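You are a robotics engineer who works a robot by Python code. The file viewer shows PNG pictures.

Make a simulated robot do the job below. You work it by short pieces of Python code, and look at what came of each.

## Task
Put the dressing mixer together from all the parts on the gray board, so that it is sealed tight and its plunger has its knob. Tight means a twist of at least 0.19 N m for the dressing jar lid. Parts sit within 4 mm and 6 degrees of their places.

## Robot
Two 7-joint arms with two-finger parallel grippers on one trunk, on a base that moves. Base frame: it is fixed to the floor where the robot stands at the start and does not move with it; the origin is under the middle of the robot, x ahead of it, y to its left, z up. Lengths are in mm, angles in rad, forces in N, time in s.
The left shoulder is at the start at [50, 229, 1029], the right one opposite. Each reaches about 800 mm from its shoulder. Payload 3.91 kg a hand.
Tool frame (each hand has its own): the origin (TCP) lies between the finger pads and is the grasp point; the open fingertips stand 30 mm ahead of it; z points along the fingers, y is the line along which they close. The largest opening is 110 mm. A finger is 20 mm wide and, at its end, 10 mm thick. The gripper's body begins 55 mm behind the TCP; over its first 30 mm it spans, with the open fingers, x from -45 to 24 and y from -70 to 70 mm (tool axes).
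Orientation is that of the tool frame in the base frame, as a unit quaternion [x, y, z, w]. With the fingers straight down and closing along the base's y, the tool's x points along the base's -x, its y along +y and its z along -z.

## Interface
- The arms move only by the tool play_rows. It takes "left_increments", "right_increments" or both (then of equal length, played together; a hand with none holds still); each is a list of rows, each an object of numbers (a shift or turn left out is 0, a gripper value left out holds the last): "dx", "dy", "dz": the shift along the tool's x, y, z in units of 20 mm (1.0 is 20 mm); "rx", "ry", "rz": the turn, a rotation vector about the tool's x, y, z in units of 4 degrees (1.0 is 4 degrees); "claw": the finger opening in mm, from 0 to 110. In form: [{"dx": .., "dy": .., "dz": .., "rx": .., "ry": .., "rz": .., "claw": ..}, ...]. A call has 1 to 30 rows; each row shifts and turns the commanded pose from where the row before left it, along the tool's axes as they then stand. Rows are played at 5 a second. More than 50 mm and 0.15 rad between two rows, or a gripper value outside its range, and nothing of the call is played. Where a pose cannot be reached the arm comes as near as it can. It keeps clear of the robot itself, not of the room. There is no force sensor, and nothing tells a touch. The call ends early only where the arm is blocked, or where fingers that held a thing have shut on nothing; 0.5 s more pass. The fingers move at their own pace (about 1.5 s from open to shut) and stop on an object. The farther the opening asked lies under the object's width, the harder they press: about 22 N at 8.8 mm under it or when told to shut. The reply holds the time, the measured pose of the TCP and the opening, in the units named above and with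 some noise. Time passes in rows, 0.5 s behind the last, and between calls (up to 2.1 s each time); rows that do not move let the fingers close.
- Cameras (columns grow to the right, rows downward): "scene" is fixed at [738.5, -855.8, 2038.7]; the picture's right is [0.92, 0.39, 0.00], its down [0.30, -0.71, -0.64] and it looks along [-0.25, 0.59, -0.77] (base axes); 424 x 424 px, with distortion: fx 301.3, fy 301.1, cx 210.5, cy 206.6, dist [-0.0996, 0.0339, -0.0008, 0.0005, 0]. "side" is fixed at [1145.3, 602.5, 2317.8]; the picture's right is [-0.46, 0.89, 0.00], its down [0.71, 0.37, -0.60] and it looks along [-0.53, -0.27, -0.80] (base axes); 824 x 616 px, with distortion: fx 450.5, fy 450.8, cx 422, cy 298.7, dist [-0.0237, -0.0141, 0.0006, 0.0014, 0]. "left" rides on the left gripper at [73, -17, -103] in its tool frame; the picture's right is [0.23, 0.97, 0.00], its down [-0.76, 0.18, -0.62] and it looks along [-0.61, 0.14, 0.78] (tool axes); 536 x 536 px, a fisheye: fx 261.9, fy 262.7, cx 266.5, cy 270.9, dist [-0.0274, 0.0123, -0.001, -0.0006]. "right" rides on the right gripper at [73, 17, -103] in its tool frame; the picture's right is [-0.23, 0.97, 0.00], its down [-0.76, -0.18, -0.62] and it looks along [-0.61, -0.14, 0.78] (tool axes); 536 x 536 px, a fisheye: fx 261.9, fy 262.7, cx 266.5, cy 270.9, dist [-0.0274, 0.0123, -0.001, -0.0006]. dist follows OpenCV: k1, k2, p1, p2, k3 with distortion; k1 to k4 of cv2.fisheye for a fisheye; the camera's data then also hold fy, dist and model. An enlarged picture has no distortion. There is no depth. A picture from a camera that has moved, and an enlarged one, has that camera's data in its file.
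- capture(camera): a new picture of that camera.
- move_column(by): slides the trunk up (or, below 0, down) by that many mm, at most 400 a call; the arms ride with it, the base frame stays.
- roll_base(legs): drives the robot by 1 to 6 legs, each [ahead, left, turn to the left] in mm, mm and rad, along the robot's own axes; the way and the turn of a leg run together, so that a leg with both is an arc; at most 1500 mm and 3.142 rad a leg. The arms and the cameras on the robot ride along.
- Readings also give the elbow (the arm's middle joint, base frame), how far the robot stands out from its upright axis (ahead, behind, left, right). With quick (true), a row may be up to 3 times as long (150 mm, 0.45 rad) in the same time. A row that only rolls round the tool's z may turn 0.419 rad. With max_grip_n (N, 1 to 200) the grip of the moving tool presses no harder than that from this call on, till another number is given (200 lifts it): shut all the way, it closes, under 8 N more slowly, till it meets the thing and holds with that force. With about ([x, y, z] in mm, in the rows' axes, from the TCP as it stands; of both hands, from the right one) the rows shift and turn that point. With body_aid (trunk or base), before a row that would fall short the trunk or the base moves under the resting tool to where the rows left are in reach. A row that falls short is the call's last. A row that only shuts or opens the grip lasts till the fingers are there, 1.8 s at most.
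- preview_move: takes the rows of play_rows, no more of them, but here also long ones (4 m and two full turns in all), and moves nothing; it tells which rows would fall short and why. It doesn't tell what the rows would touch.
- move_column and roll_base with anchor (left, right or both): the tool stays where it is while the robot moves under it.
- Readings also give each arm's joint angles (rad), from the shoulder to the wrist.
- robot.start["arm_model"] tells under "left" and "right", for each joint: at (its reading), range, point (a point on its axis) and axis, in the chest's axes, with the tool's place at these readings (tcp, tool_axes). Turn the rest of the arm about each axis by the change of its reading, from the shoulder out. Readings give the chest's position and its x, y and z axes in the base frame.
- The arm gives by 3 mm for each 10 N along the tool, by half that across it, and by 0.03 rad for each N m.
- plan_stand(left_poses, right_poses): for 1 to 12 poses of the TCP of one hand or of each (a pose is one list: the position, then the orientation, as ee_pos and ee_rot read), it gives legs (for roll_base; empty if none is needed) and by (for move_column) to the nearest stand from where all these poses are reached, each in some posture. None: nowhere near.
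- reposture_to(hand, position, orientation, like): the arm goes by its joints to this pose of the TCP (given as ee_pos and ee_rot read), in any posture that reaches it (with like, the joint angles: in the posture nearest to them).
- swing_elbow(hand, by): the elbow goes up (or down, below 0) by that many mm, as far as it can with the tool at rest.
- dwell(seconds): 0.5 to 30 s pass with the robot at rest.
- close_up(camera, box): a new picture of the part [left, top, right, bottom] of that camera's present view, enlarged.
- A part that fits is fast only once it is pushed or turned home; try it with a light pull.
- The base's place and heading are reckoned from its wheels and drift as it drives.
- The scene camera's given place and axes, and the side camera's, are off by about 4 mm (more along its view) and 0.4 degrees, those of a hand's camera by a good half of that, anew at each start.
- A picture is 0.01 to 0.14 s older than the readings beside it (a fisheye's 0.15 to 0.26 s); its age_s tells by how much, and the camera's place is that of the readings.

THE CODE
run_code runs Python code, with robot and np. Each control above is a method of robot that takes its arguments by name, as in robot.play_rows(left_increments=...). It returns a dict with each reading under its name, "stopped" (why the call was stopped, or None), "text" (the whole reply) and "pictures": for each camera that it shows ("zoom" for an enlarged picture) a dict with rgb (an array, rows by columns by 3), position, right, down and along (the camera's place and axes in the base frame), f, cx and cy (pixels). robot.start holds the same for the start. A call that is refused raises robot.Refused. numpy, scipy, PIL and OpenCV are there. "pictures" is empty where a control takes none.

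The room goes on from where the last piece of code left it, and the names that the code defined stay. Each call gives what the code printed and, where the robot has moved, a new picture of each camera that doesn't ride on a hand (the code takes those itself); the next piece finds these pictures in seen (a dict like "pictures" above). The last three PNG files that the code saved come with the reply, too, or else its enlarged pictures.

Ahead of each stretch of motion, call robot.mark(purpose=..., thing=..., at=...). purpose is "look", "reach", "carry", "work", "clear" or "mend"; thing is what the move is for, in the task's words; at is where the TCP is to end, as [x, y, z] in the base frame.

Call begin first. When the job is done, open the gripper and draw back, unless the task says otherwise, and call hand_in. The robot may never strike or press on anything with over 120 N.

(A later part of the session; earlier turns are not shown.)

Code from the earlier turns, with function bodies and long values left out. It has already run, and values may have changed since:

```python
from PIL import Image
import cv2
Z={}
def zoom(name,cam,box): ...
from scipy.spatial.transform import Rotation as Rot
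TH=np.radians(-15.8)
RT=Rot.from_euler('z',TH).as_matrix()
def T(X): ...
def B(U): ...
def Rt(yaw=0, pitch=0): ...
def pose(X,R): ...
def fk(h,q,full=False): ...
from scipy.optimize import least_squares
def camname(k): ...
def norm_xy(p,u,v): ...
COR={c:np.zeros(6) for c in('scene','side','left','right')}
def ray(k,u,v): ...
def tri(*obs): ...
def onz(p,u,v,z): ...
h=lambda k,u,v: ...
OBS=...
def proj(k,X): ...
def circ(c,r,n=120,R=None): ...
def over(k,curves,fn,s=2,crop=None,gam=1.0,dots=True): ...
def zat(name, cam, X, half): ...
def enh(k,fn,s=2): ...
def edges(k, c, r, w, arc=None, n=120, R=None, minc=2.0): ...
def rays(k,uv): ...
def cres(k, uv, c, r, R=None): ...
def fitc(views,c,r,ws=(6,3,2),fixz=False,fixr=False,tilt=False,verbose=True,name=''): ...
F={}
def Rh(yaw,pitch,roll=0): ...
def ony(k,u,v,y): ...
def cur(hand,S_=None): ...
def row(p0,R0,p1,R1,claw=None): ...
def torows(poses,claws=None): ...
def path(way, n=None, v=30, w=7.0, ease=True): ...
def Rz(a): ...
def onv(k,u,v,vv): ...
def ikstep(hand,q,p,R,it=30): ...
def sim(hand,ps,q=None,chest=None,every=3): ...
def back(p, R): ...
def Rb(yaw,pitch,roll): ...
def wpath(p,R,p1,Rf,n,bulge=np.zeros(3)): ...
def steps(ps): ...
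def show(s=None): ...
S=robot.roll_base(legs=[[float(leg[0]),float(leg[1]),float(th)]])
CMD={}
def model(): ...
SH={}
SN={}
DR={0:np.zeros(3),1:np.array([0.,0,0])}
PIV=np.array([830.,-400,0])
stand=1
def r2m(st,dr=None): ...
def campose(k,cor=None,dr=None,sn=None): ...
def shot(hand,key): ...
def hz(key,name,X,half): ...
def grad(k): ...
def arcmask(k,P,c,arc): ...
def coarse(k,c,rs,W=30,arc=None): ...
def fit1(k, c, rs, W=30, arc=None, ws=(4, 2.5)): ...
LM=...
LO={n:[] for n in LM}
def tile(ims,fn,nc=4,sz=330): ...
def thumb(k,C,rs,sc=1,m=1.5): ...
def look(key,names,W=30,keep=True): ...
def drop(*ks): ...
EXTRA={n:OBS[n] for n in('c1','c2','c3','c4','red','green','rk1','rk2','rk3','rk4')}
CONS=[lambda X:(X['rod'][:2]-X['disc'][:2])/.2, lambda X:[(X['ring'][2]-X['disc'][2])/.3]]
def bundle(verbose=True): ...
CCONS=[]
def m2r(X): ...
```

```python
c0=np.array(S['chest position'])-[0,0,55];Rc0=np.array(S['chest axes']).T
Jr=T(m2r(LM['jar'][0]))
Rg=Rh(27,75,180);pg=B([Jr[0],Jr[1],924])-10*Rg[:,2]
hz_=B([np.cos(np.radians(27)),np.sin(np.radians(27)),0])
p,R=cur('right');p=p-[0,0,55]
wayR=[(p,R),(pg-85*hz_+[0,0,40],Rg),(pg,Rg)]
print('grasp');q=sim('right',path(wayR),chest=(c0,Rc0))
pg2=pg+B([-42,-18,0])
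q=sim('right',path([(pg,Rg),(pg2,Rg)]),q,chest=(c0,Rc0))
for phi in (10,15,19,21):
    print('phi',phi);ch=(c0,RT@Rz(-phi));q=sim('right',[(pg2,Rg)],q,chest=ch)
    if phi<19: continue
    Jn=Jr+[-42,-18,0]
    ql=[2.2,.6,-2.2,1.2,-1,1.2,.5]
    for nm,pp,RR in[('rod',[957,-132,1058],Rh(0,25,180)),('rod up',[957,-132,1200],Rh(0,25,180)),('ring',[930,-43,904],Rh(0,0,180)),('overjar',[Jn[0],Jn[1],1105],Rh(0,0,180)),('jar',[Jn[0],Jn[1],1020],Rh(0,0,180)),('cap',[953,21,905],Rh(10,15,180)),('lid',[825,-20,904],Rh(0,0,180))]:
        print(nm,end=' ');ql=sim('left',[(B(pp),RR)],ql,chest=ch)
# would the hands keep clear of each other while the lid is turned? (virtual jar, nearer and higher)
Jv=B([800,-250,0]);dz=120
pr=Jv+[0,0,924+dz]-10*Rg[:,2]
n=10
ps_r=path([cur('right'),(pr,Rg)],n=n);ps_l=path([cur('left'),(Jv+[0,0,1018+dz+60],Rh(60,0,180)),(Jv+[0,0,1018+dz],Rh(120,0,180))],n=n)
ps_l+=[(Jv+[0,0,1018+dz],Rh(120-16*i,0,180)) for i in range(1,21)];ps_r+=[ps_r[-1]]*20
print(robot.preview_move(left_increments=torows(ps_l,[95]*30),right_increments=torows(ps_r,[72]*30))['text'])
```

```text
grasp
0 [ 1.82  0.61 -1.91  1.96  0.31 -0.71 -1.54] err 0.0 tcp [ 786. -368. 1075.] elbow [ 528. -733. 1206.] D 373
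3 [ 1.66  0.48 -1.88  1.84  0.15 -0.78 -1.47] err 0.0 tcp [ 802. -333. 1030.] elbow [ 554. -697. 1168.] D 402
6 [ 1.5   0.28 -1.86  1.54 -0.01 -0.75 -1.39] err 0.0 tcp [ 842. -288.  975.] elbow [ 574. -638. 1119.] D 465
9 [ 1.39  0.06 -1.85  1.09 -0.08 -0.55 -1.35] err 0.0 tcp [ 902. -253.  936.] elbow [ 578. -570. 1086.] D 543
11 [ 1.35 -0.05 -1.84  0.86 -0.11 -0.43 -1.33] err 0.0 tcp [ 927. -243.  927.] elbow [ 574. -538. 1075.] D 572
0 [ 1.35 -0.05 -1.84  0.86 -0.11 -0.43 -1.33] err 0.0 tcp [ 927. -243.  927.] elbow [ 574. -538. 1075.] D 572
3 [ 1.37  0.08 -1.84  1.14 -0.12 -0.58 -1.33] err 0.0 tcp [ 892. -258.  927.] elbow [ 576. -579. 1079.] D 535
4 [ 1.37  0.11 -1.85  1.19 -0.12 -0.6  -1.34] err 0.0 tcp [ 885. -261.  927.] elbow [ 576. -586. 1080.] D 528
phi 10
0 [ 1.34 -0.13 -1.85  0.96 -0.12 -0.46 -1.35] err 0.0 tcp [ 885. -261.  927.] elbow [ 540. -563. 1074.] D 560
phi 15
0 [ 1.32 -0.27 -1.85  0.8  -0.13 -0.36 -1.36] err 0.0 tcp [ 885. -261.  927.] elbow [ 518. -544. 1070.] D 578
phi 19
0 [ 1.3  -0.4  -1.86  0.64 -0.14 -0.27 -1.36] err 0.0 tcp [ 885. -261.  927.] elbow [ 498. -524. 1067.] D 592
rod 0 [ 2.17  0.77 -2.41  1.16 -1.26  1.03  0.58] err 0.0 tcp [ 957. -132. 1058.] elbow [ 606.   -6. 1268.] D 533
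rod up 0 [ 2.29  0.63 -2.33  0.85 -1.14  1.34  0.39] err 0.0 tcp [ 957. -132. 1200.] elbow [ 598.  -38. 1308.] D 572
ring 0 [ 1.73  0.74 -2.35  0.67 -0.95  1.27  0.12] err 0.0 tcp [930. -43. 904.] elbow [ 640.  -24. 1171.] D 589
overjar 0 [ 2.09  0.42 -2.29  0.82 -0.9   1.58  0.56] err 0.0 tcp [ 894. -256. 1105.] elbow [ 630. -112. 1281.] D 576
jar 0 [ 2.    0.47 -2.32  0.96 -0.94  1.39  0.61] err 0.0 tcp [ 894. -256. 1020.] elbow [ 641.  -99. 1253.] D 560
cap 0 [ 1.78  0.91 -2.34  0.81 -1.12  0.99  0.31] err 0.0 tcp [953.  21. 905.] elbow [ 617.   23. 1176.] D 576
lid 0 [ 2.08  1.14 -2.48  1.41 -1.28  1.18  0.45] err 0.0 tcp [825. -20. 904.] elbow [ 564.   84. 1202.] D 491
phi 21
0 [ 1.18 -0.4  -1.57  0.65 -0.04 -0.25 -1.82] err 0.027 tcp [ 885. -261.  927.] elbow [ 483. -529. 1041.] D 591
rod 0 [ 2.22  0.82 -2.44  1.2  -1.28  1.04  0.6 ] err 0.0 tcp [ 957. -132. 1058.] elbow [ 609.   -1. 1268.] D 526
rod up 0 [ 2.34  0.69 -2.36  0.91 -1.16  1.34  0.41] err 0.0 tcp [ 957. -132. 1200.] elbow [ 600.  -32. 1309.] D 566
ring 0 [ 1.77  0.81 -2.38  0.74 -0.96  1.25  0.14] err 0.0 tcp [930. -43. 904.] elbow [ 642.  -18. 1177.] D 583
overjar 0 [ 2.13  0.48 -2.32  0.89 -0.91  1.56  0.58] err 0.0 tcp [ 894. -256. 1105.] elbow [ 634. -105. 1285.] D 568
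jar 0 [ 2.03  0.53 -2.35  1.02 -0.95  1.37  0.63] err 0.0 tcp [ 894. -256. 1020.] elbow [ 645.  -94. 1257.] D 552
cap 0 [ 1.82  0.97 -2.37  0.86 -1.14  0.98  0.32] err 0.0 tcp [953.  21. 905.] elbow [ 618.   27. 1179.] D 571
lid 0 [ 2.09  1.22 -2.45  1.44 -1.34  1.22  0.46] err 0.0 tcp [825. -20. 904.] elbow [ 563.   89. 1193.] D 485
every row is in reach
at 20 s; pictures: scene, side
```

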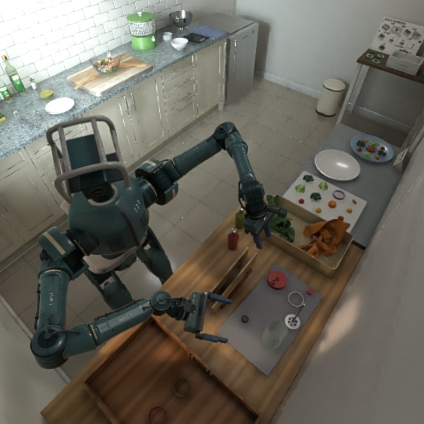

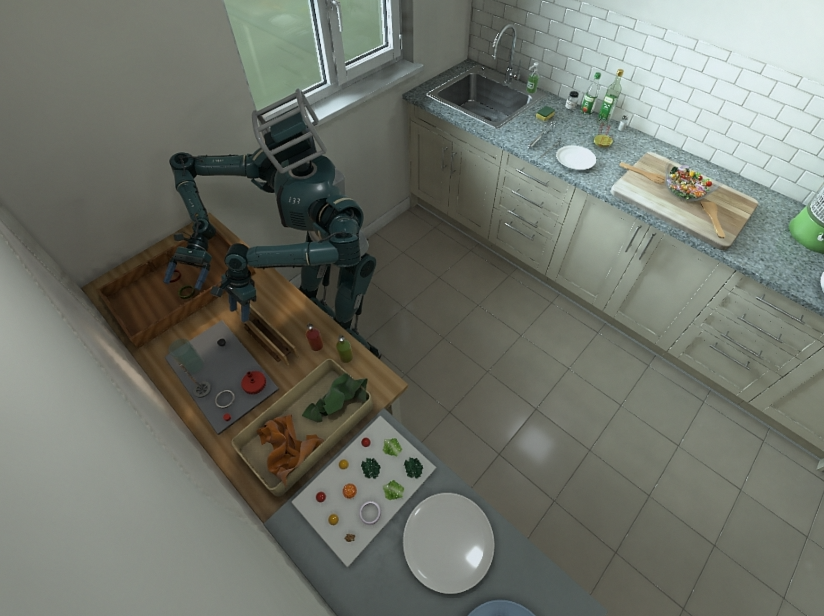

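```python
def fl(x): return [float(v) for v in x]
def play(L=None,R=None,cl=None,cr=None,**kw):
    global S
    n=max(len(x)-1 for x in(L,R) if x is not None);a={}
    for hd,ps,c in(('left',L,cl),('right',R,cr)):
        if ps is None: continue
        ps=list(ps)+[ps[-1]]*(n+1-len(ps))
        if c is not None and not isinstance(c,(list,tuple)): c=[c]*n
        if c is not None: c=list(c)+[c[-1]]*(n-len(c))
        a[hd+'_increments']=torows(ps,c)
    S=robot.play_rows(**a,**kw)
    for hd,ps in(('left',L),('right',R)):
        if ps is not None: CMD[hd]=ps[-1]
    show();return S['stopped']
Rg=Rh(38,75,180);pg=B([Jr[0],Jr[1],924])-10*Rg[:,2]
ad=B([np.cos(np.radians(38)),np.sin(np.radians(38)),0])
robot.mark(purpose='reach',thing='dressing jar',at=fl(pg))
S=robot.move_column(by=-55);CMD={hd:cur(hd) for hd in('left','right')};show()
ps=path([CMD['right'],(pg-80*ad+[0,0,32],Rg),(pg,Rg)],v=22)
sim('right',ps);print(robot.preview_move(right_increments=torows(ps))['text'])
for p,R in ps: print(T(p),T(p+30*R[:,2]+58*R[:,1]),T(p+30*R[:,2]-58*R[:,1]),T(p-190*R[:,2]))
```

```text
t 21.3 stopped None
left T[ 736.5  -69.6 1135.4] grip 50.4 q [2.414, 0.878, -2.166, 1.747, -1.312, 1.34, 0.81] elbow [ 434.6  113.8 1298.1] | err [0. 0. 0.] rot [0. 0. 0.]
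right T[ 786.8 -366.8 1074.6] grip 110.1 q [1.808, 0.609, -1.902, 1.962, 0.3, -0.721, -1.541] elbow [ 526.7 -736.2 1206.4] | err [0. 0. 0.] rot [0. 0. 0.]
chest [ 229.7 -336.2 1150.6] [130.5, -387.0, -0.302]
0 [ 1.81  0.61 -1.9   1.96  0.3  -0.72 -1.54] err 0.0 tcp [ 787. -367. 1075.] elbow [ 531. -733. 1206.] D 373
3 [ 1.68  0.55 -1.89  1.86  0.16 -0.67 -1.5 ] err 0.0 tcp [ 803. -350. 1037.] elbow [ 545. -718. 1175.] D 398
6 [ 1.53  0.44 -1.85  1.64 -0.01 -0.55 -1.46] err 0.0 tcp [ 833. -322.  991.] elbow [ 560. -687. 1132.] D 445
9 [ 1.4   0.3  -1.79  1.36 -0.14 -0.4  -1.42] err 0.0 tcp [ 868. -291.  956.] elbow [ 570. -646. 1096.] D 499
12 [ 1.32  0.09 -1.74  0.98 -0.21 -0.23 -1.4 ] err 0.0 tcp [ 912. -257.  932.] elbow [ 574. -582. 1070.] D 557
14 [ 1.29 -0.   -1.7   0.8  -0.25 -0.15 -1.4 ] err 0.0 tcp [ 928. -244.  927.] elbow [ 572. -553. 1062.] D 577
every row is in reach
[ 786.8 -366.8 1074.6] [ 841.  -402.1 1065.3] [ 781.7 -302.4 1065.4] [ 631.5 -459.3 1133.2]
[ 789.2 -364.1 1068.1] [ 843.6 -399.1 1058.8] [ 783.7 -299.7 1059. ] [ 634.3 -457.5 1126.3]
[ 794.3 -358.6 1055.4] [ 849.1 -392.9 1046.3] [ 788.1 -294.2 1046.5] [ 640.2 -453.8 1112.8]
[ 802.7 -349.9 1037.4] [ 858.1 -383.3 1028.5] [ 795.5 -285.6 1028.7] [ 649.8 -447.9 1093.6]
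[ 811.9 -340.9 1020.7] [ 867.9 -373.3 1011.9] [ 803.8 -276.7 1012.1] [ 660.4 -441.5 1075.6]
[ 821.9 -331.5 1005.1] [ 878.5 -363.   996.5] [ 812.8 -267.4  996.7] [ 671.8 -434.7 1058.9]
[ 832.6 -321.8  990.9] [ 889.7 -352.3  982.5] [ 822.5 -257.8  982.6] [ 683.9 -427.7 1043.4]
[ 843.9 -311.8  978. ] [ 901.6 -341.4  969.8] [ 832.8 -247.9  969.9] [ 696.6 -420.3 1029.3]
[ 855.7 -301.6  966.4] [ 913.8 -330.2  958.5] [ 843.6 -237.9  958.5] [ 709.9 -412.6 1016.5]
[ 867.9 -291.1  956.3] [ 926.4 -319.   948.5] [ 855.  -227.6  948.5] [ 723.3 -404.1 1005.5]
[ 881.3 -280.1  947.2] [ 939.8 -308.   939.5] [ 868.4 -216.6  939.5] [ 736.7 -393.1  996.4]
[ 896.  -268.6  939.2] [ 954.5 -296.5  931.4] [ 883.1 -205.1  931.4] [ 751.4 -381.6  988.3]
[ 911.6 -256.6  932.2] [ 970.2 -284.5  924.5] [ 898.8 -193.1  924.5] [ 767.  -369.6  981.4]
[ 922.5 -248.5  928.3] [ 981.  -276.3  920.6] [ 909.6 -184.9  920.6] [ 777.9 -361.5  977.5]
[ 928.  -244.3  926.6] [ 986.5 -272.2  918.8] [ 915.1 -180.8  918.8] [ 783.4 -357.3  975.8]
at 21 s; pictures: scene, side
```

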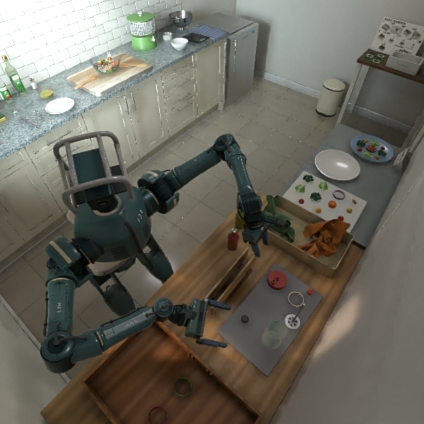

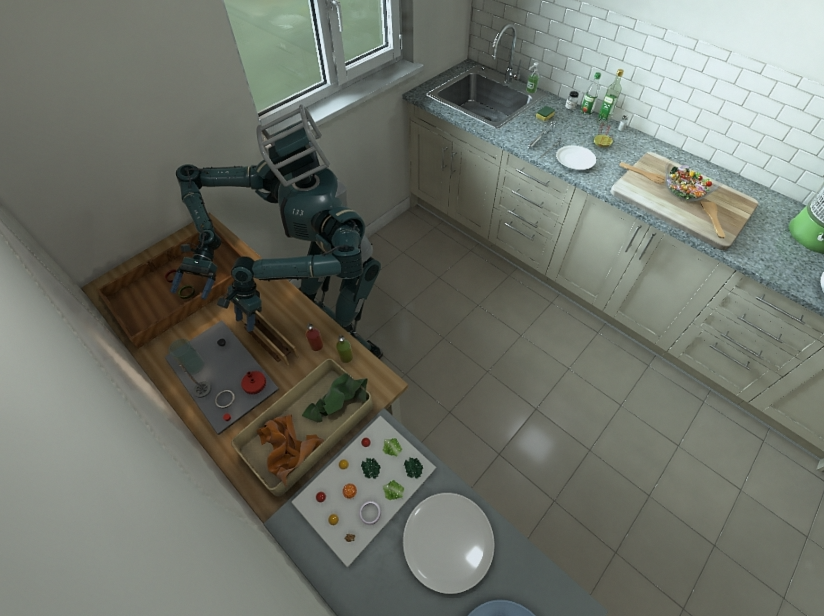

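```python
shot('left','L3');shot('right','R3')
i1=look('L3',['hole','spout','cap','ring','disc','jar'],20);i2=look('R3',['cap','jar','ring','disc'],20);tile(i1+i2,'c.png',5,260)
Rg=Rh(37,77,180);pg=B([Jr[0],Jr[1],925])-10*Rg[:,2]
ad=B([np.cos(np.radians(37)),np.sin(np.radians(37)),0])
ps=path([CMD['right'],(pg-80*ad+[0,0,32],Rg),(pg,Rg)],v=22)
robot.mark(purpose='reach',thing='dressing jar',at=fl(pg))
play(R=ps,cr=96)
shot('left','L4');shot('right','R4')
over('L4',[],'a.png',2);over('R4',[circ(LM['jar'][0],35.9,40)],'b.png',2)
```

```text
L3_hole d [ 0.12 -2.21] scale 1.002 240 0.23
L3_spout d [ 0.08 -2.28] scale 1.004 240 0.01
L3_cap d [ 0.21 -2.31] scale 1.001 120 0.02
L3_ring d [ 0.2  -2.43] scale 1.003 240 0.24
L3_disc d [ 0.29 -2.54] scale 1.005 115 0.05
L3_jar d [ 0.55 -2.81] scale 1.004 222 0.22
R3_cap d [ 0.2  -1.74] scale 0.996 118 0.02
R3_jar d [-0.47 -1.41] scale 0.997 208 0.24
R3_ring d [ 0.26 -1.58] scale 0.999 240 0.23
R3_disc d [ 0.19 -1.29] scale 1.002 114 0.03
t 24.6 stopped None
left T[ 737.7  -69.2 1135.5] grip 50.4 q [2.414, 0.878, -2.166, 1.747, -1.312, 1.34, 0.81] elbow [ 438.9  117.6 1299.5] | err [1.22 0.45 0.1 ] rot [0. 0. 0.]
right T[ 924.7 -244.4  926.1] grip 96.0 q [1.255, 0.01, -1.641, 0.829, -0.363, -0.188, -1.349] elbow [ 567.3 -556.8 1050. ] | err [-3.15 -0.1  -1.15] rot [ 0.1   0.02 -0.21]
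chest [ 229.8 -336.1 1150.5] [130.6, -387.0, -0.302]
{"right joints allow a turn about the tool's z of": [4.189, -2.793]}
at 25 s; pictures: scene, side, c.png, a.png, b.png
```

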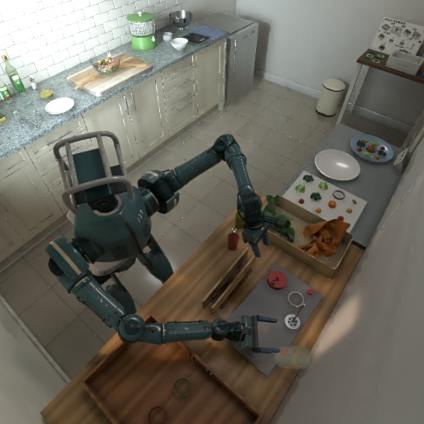

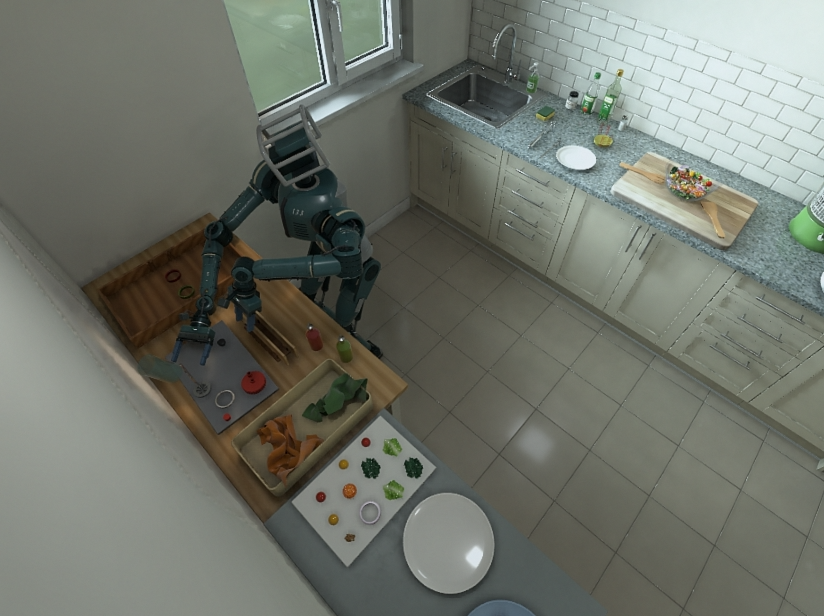

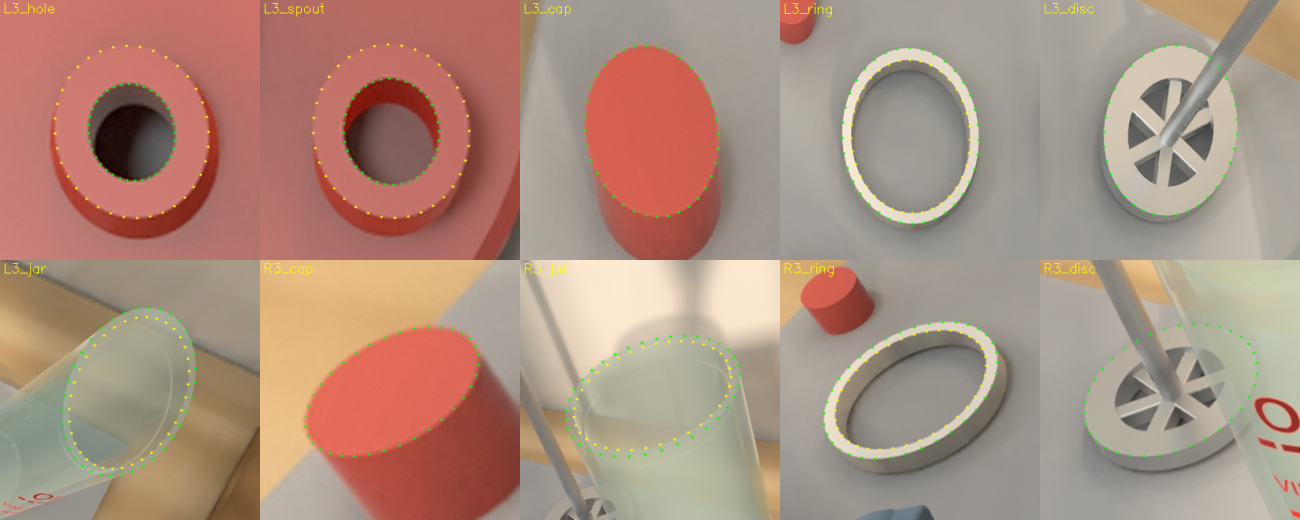

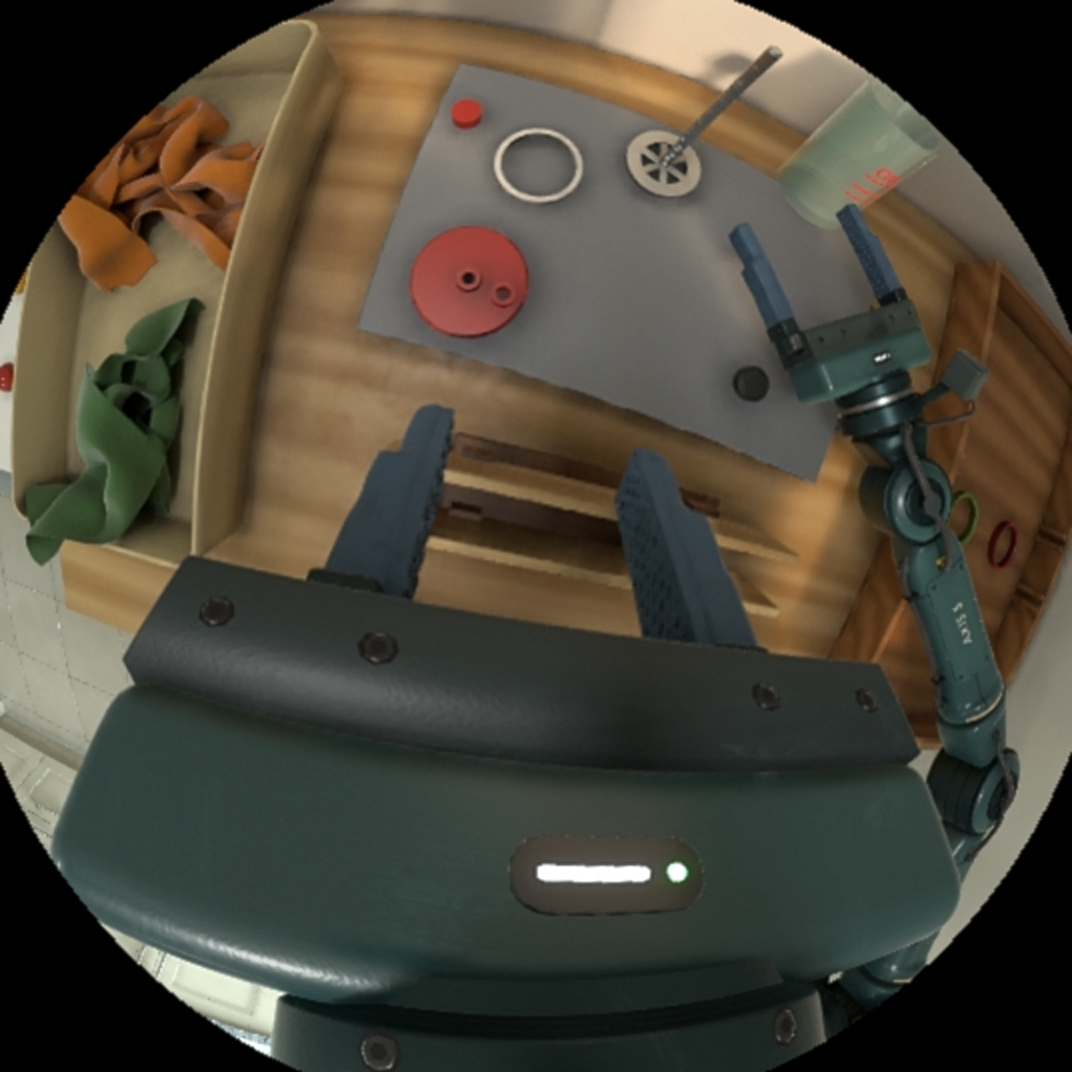

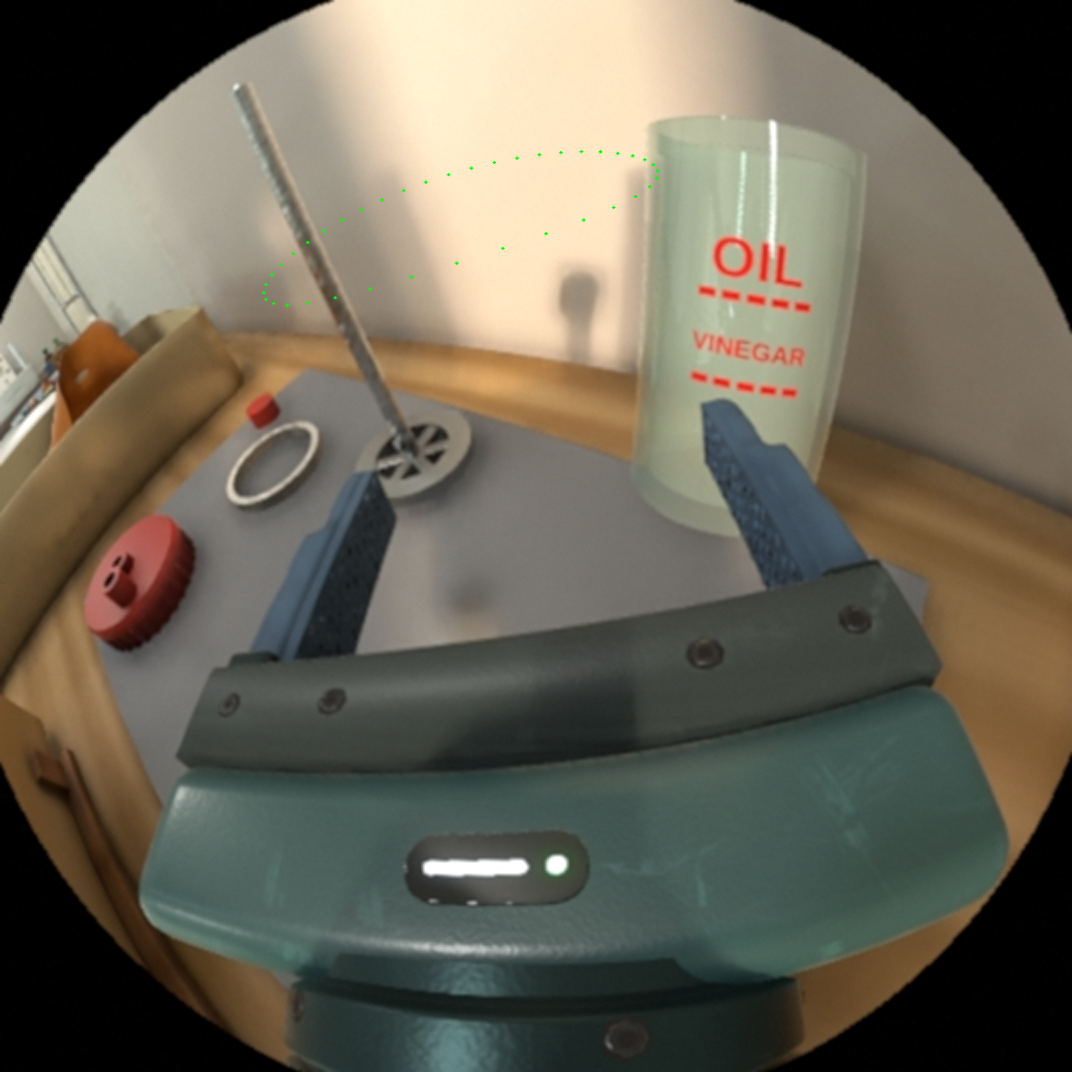

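```python
Jx=B([1020,-250,930])
zat('c_m','scene',Jx,130);zat('s_m','side',Jx,130)
Image.fromarray(Z['c_m']['rgb']).resize((1060,1060),Image.LANCZOS).save('a.png');over('s_m',[],'b.png',1.5,gam=.8)
k=hz('R4','m',Jx,90);over(k,[],'c.png',2)
print(S['text'])
```

```text
time_s: 24.6
left_ee_pos: [691.0, -267.4, 1135.5]
left_ee_rot: [0.978, -0.114, 0.174, 0.021]
left_grip_width: 50.4
left_joint angles: [2.414, 0.878, -2.166, 1.747, -1.312, 1.34, 0.81]
left_elbow: [454.3, -6.3, 1299.5]
right_ee_pos: [823.2, -486.9, 926.1]
right_ee_rot: [0.769, 0.142, 0.612, -0.114]
right_grip_width: 96.0
right_joint angles: [1.255, 0.01, -1.641, 0.829, -0.363, -0.188, -1.349]
right_elbow: [394.3, -690.2, 1050.0]
right joints allow a turn about the tool's z of: [4.189, -2.793]
trunk travel left (down, up): [-369.0, 134.0]
robot x, y, heading: [130.6, -387.0, -0.302]
stands out: [755.0, 295.0, 530.0, 295.0]
chest position: [129.6, -386.0, 1150.5]
chest axes: [[0.9558, -0.2939, 0.0], [0.2939, 0.9558, 0.0001], [0.0, -0.0001, 1.0]]
at 25 s; pictures: a.png, b.png, c.png
```

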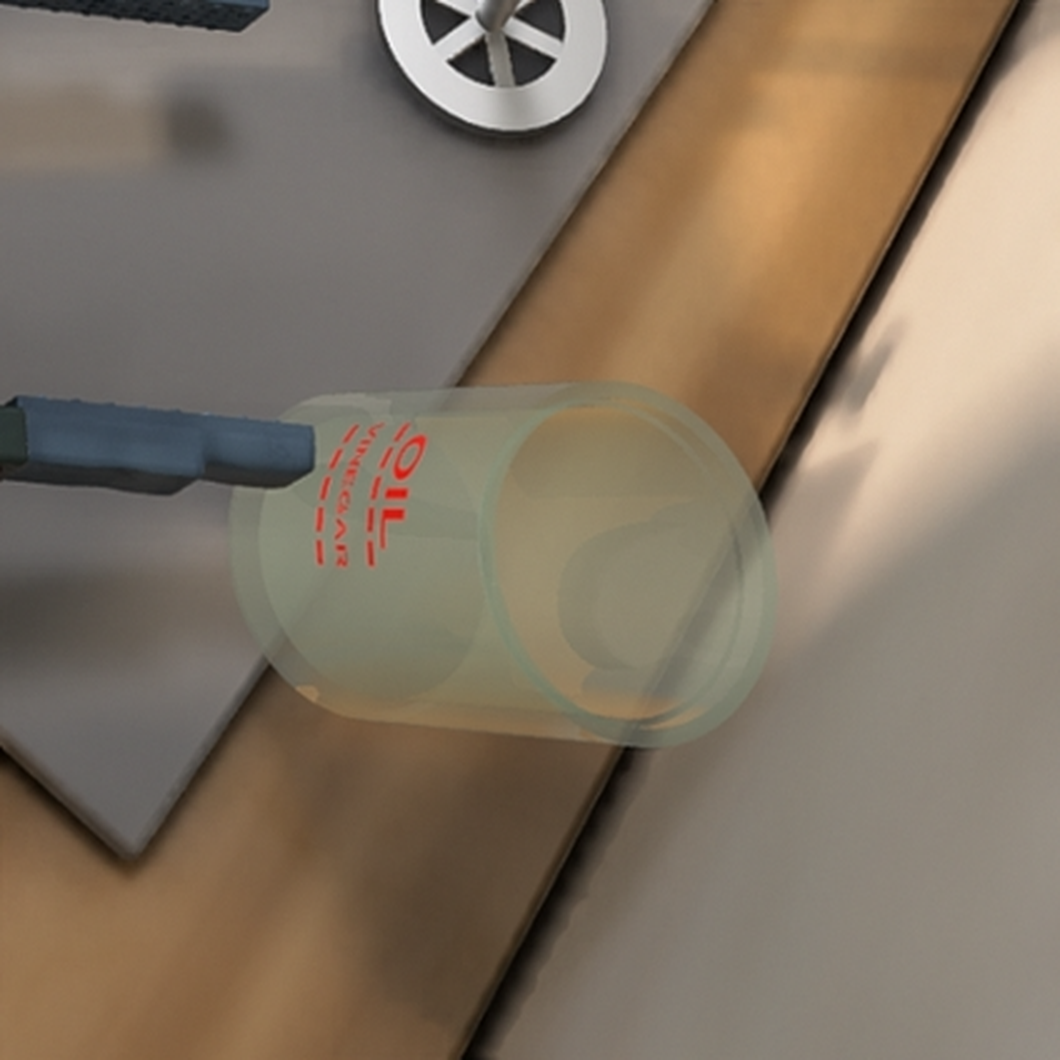

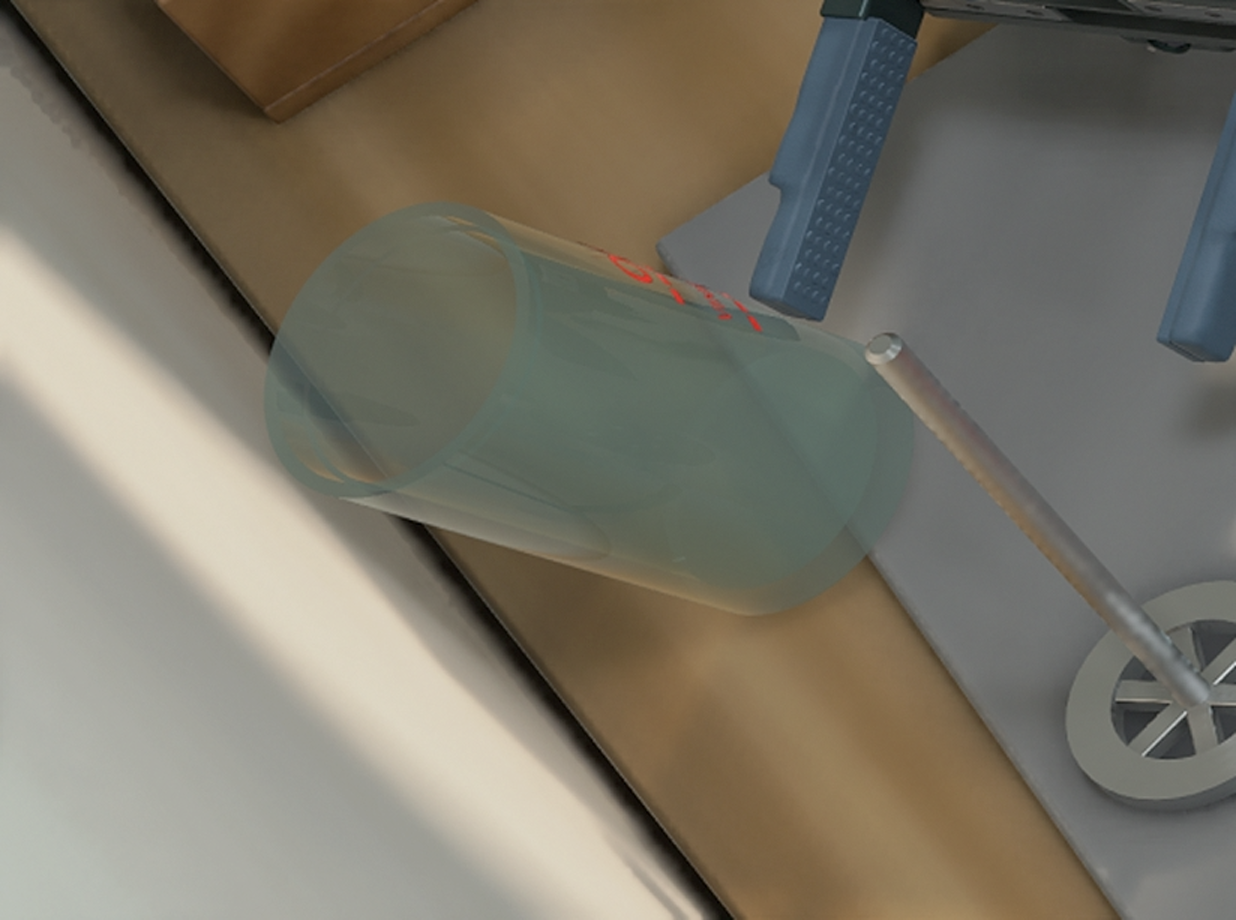

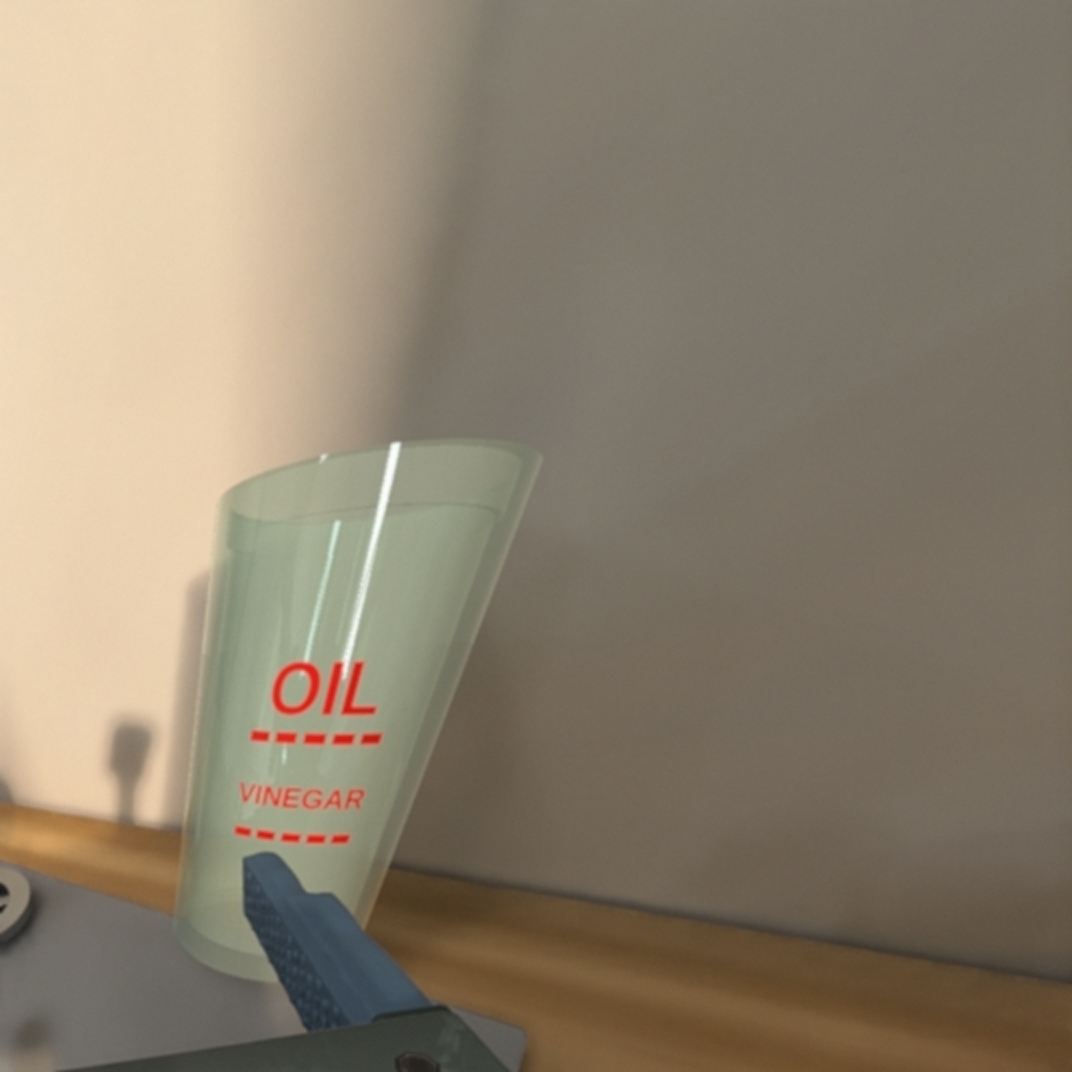

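```python
for (p,R),r in zip(ps[1:],torows(ps)):
    d=T(p)-Jr;print(T(p),'along',round(d[0]*.7986+d[1]*.6018,1),'lat',round(-d[0]*.6018+d[1]*.7986,1),{k:round(v,2) for k,v in r.items()})
top=tri(('c_m',628/2.5,563/2.5),('s_m',397/1.5,349/1.5));print(top,T(top[0]))
bot=tri(('c_m',355/2.5,557/2.5),('s_m',790/1.5,478/1.5));print(bot,T(bot[0]))
print(Z['R4']['age_s'],Z['L4']['age_s'],Z['c_m']['age_s'],Z['s_m']['age_s'])
tile(look('R4',['cap','ring','disc','hole','spout'],60,keep=False)+look('L4',['cap','ring','disc','hole','spout'],25,keep=False),'a.png',5,260)
```

```text
[ 789.1 -364.  1068.1] along -192.6 lat -12.1 {'dx': -0.26, 'dy': -0.06, 'dz': 0.26, 'rx': 0.06, 'ry': 0.05, 'rz': -0.02}
[ 794.  -358.2 1055.5] along -185.2 lat -10.5 {'dx': -0.49, 'dy': -0.12, 'dz': 0.53, 'rx': 0.13, 'ry': 0.11, 'rz': -0.04}
[ 802.2 -349.2 1037.7] along -173.2 lat -8.2 {'dx': -0.68, 'dy': -0.17, 'dz': 0.82, 'rx': 0.19, 'ry': 0.16, 'rz': -0.06}
[ 811.3 -339.9 1021. ] along -160.3 lat -6.3 {'dx': -0.62, 'dy': -0.15, 'dz': 0.85, 'rx': 0.19, 'ry': 0.16, 'rz': -0.06}
[ 821.2 -330.3 1005.5] along -146.7 lat -4.5 {'dx': -0.56, 'dy': -0.13, 'dz': 0.86, 'rx': 0.19, 'ry': 0.16, 'rz': -0.06}
[ 831.8 -320.5  991.3] along -132.3 lat -3.1 {'dx': -0.49, 'dy': -0.11, 'dz': 0.88, 'rx': 0.19, 'ry': 0.16, 'rz': -0.06}
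[ 843.  -310.5  978.5] along -117.3 lat -1.9 {'dx': -0.43, 'dy': -0.09, 'dz': 0.89, 'rx': 0.19, 'ry': 0.16, 'rz': -0.06}
[ 854.8 -300.2  967. ] along -101.7 lat -0.7 {'dx': -0.37, 'dy': -0.07, 'dz': 0.89, 'rx': 0.19, 'ry': 0.16, 'rz': -0.06}
[ 867.  -289.8  956.9] along -85.7 lat 0.2 {'dx': -0.3, 'dy': -0.06, 'dz': 0.9, 'rx': 0.15, 'ry': 0.12, 'rz': -0.04}
[ 880.5 -279.   947.9] along -68.4 lat 0.7 {'dx': -0.25, 'dy': -0.03, 'dz': 0.94, 'rx': 0.0, 'ry': 0.0, 'rz': 0.0}
[ 895.3 -267.8  939.8] along -49.9 lat 0.8 {'dx': -0.18, 'dy': -0.0, 'dz': 1.0, 'rx': 0.0, 'ry': 0.0, 'rz': 0.0}
[ 911.2 -256.1  932.9] along -30.1 lat 0.5 {'dx': -0.12, 'dy': 0.01, 'dz': 1.04, 'rx': 0.0, 'ry': 0.0, 'rz': 0.0}
[ 922.2 -248.2  929. ] along -16.6 lat 0.2 {'dx': -0.04, 'dy': 0.02, 'dz': 0.7, 'rx': 0.0, 'ry': 0.0, 'rz': 0.0}
[ 927.8 -244.3  927.2] along -9.8 lat -0.0 {'dx': -0.01, 'dy': 0.01, 'dz': 0.35, 'rx': 0.0, 'ry': 0.0, 'rz': 0.0}
(array([ 927.5, -537.1,  992.6]), [0.1, 0.1]) [1038.7 -264.3  992.6]
(array([ 887.6, -524.3,  869.8]), [0.8, 0.8]) [ 996.8 -262.8  869.8]
0.236 0.231 0.059 0.093
R4_cap d [ 0.07 -2.98] scale 0.988 117 0.02
R4_ring d [ 0.49 -2.24] scale 0.99 240 0.23
R4_disc d [ 0.1  -1.24] scale 0.992 105 0.21
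R4_hole d [ 1.71 -3.45] scale 0.986 196 0.24
R4_spout d [ 1.88 -3.22] scale 0.982 233 0.25
L4_cap d [ 0.4  -1.51] scale 1.0 120 0.03
L4_ring d [ 0.53 -1.51] scale 1.001 240 0.22
L4_disc d [ 0.61 -1.57] scale 1.004 117 0.01
L4_hole d [ 0.54 -1.63] scale 1.003 240 0.23
L4_spout d [ 0.57 -1.61] scale 1.003 240 0.02
at 25 s; pictures: a.png
```

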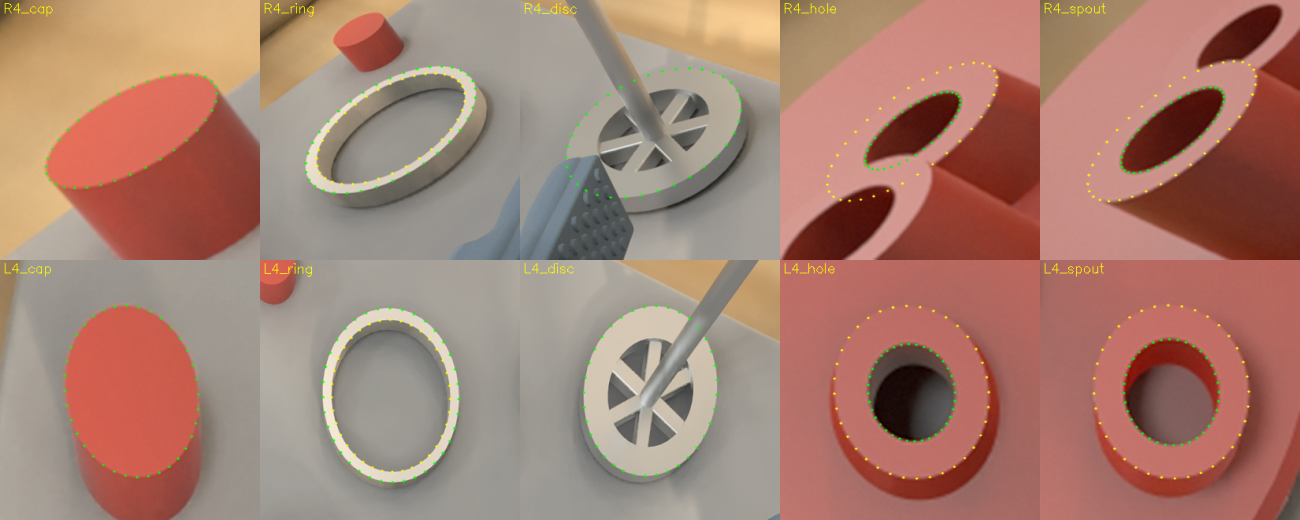

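```python
LO['jar0']=LO.pop('jar');LM['jar0']=LM.pop('jar')
pw=B([850,-300,1000])
ps=path([CMD['right'],(pg+B([-25,-12,6]),Rg),(pw,Rh(42,75,180))],v=14)
robot.mark(purpose='mend',thing='dressing jar',at=fl(pw))
play(R=ps,cr=110)
zat('c_m','scene',Jx,130);zat('s_m','side',Jx,130)
Image.fromarray(Z['c_m']['rgb']).resize((1060,1060),Image.LANCZOS).save('a.png');over('s_m',[],'b.png',1.5,gam=.8)
```

```text
t 27.1 stopped None
left T[ 737.6  -69.2 1135.4] grip 50.4 q [2.412, 0.878, -2.166, 1.747, -1.312, 1.339, 0.81] elbow [ 438.9  117.6 1299.5] | err [1.13 0.42 0.  ] rot [0. 0. 0.]
right T[ 848.1 -298.5 1000.8] grip 109.7 q [1.548, 0.379, -1.861, 1.51, -0.056, -0.367, -1.412] elbow [ 566.4 -668.8 1135.1] | err [-1.89  1.55  0.8 ] rot [ 0.12 -0.1  -0.07]
chest [ 229.8 -336.1 1150.5] [130.5, -387.0, -0.302]
{"right joints allow a turn about the tool's z of": [5.236, -2.793]}
at 27 s; pictures: scene, side, a.png, b.png
```

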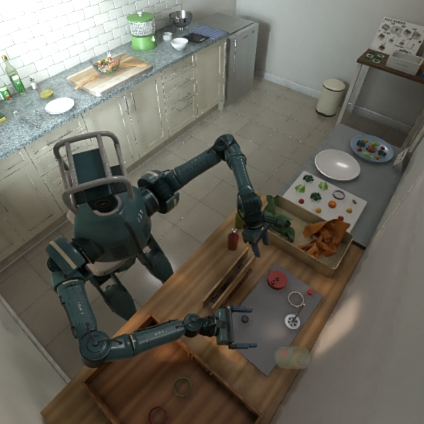

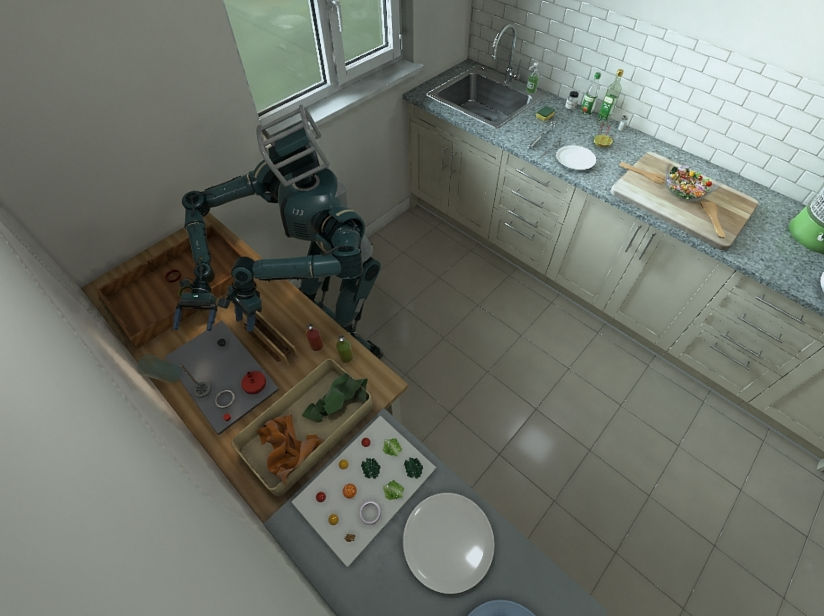

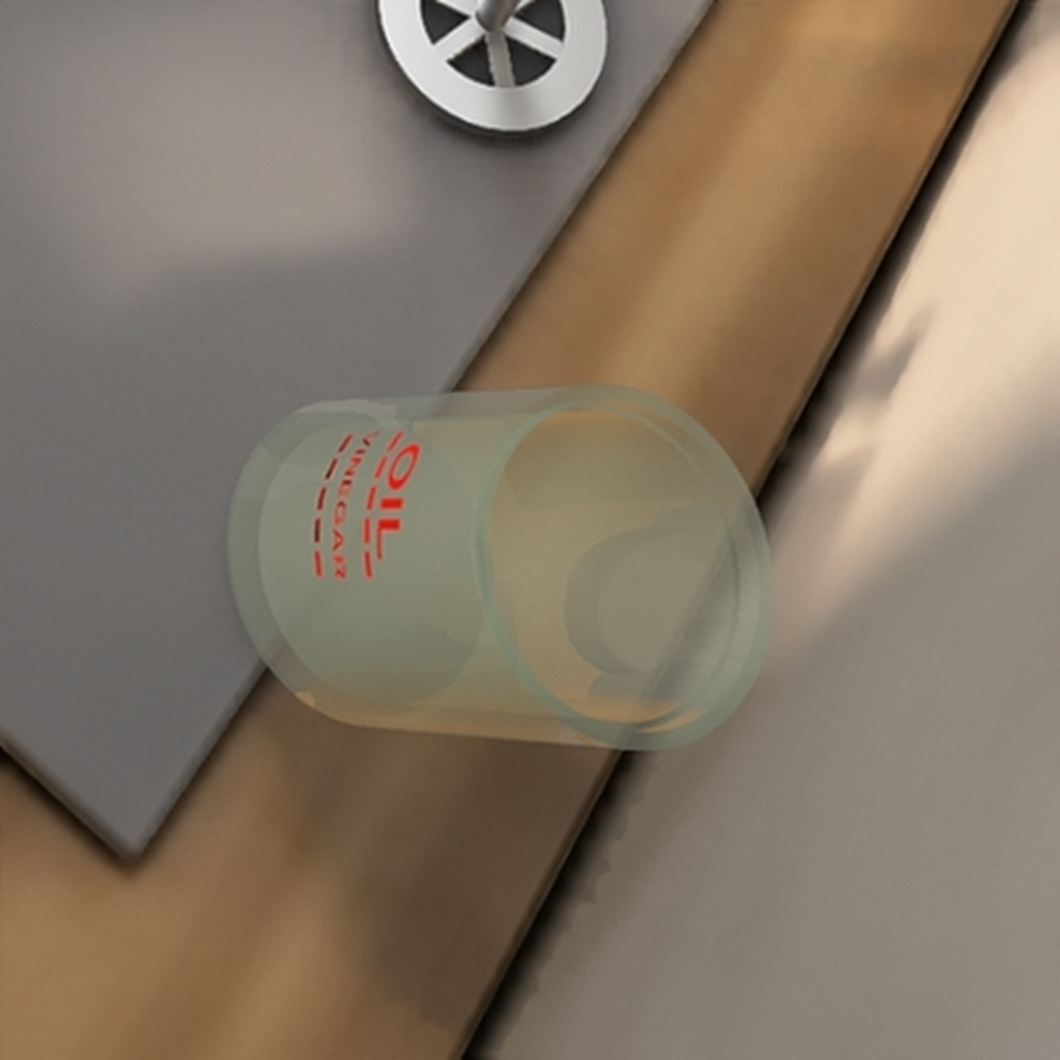

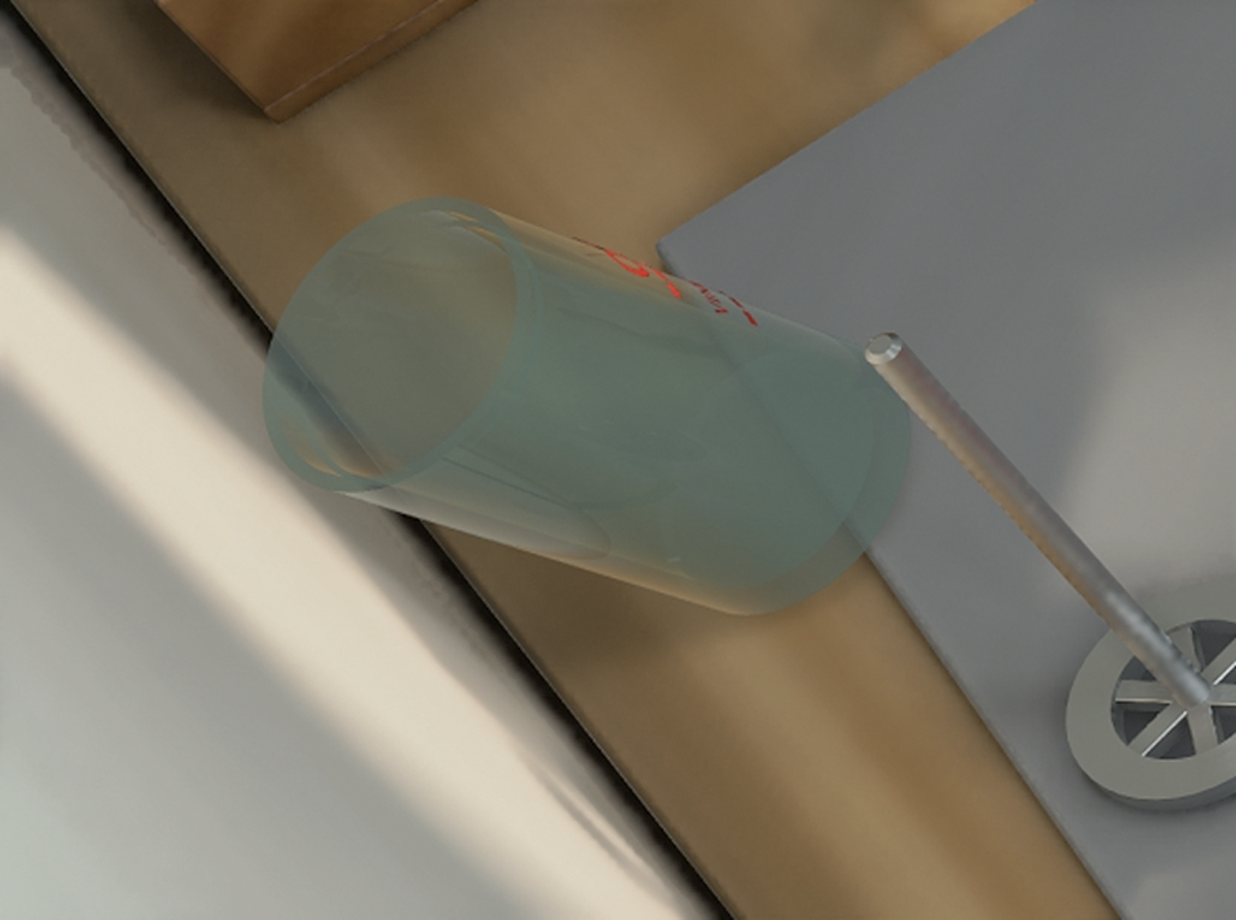

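```python
x,y,hd=S['robot x, y, heading']
th=TH-np.radians(17.5)-hd
d=Rot.from_euler('z',-hd).as_matrix()[:2,:2]@(B([227,-281,0])[:2]-[x,y])
V=np.sin(th)/th*np.eye(2)+(1-np.cos(th))/th*np.array([[0,-1],[1,0]])
leg=np.linalg.solve(V,d);print(leg,th)
robot.mark(purpose='mend',thing='dressing jar',at=fl(B([788,-150,1135])))
S=robot.roll_base(legs=[fl([leg[0],leg[1],th])]);CMD={hd:cur(hd) for hd in('left','right')};show()
stand=2;DR[2]=DR[1].copy()
shot('left','L5');shot('right','R5')
def model(): return [circ(c,rs[0],max(12,int(rs[0]))) for n,(c,rs) in LM.items() if n[-1]!='0']
over('L5',model(),'a.png',2);over('R5',model(),'b.png',2)
```

```text
[-13.149  54.606] -0.2791946409141118
t 28.5 stopped None
left T[ 784.3 -157.8 1135.3] grip 50.4 q [2.412, 0.878, -2.166, 1.747, -1.312, 1.34, 0.81] elbow [ 545.7  101.5 1298.7] | err [0. 0. 0.] rot [0. 0. 0.]
right T[ 830.2 -407.5 1000.5] grip 109.7 q [1.548, 0.379, -1.861, 1.51, -0.056, -0.367, -1.412] elbow [ 463.7 -688.1 1139.5] | err [0. 0. 0.] rot [0. 0. 0.]
chest [ 224.2 -279.  1150.5] [136.0, -329.4, -0.566]
at 29 s; pictures: scene, side, a.png, b.png
```

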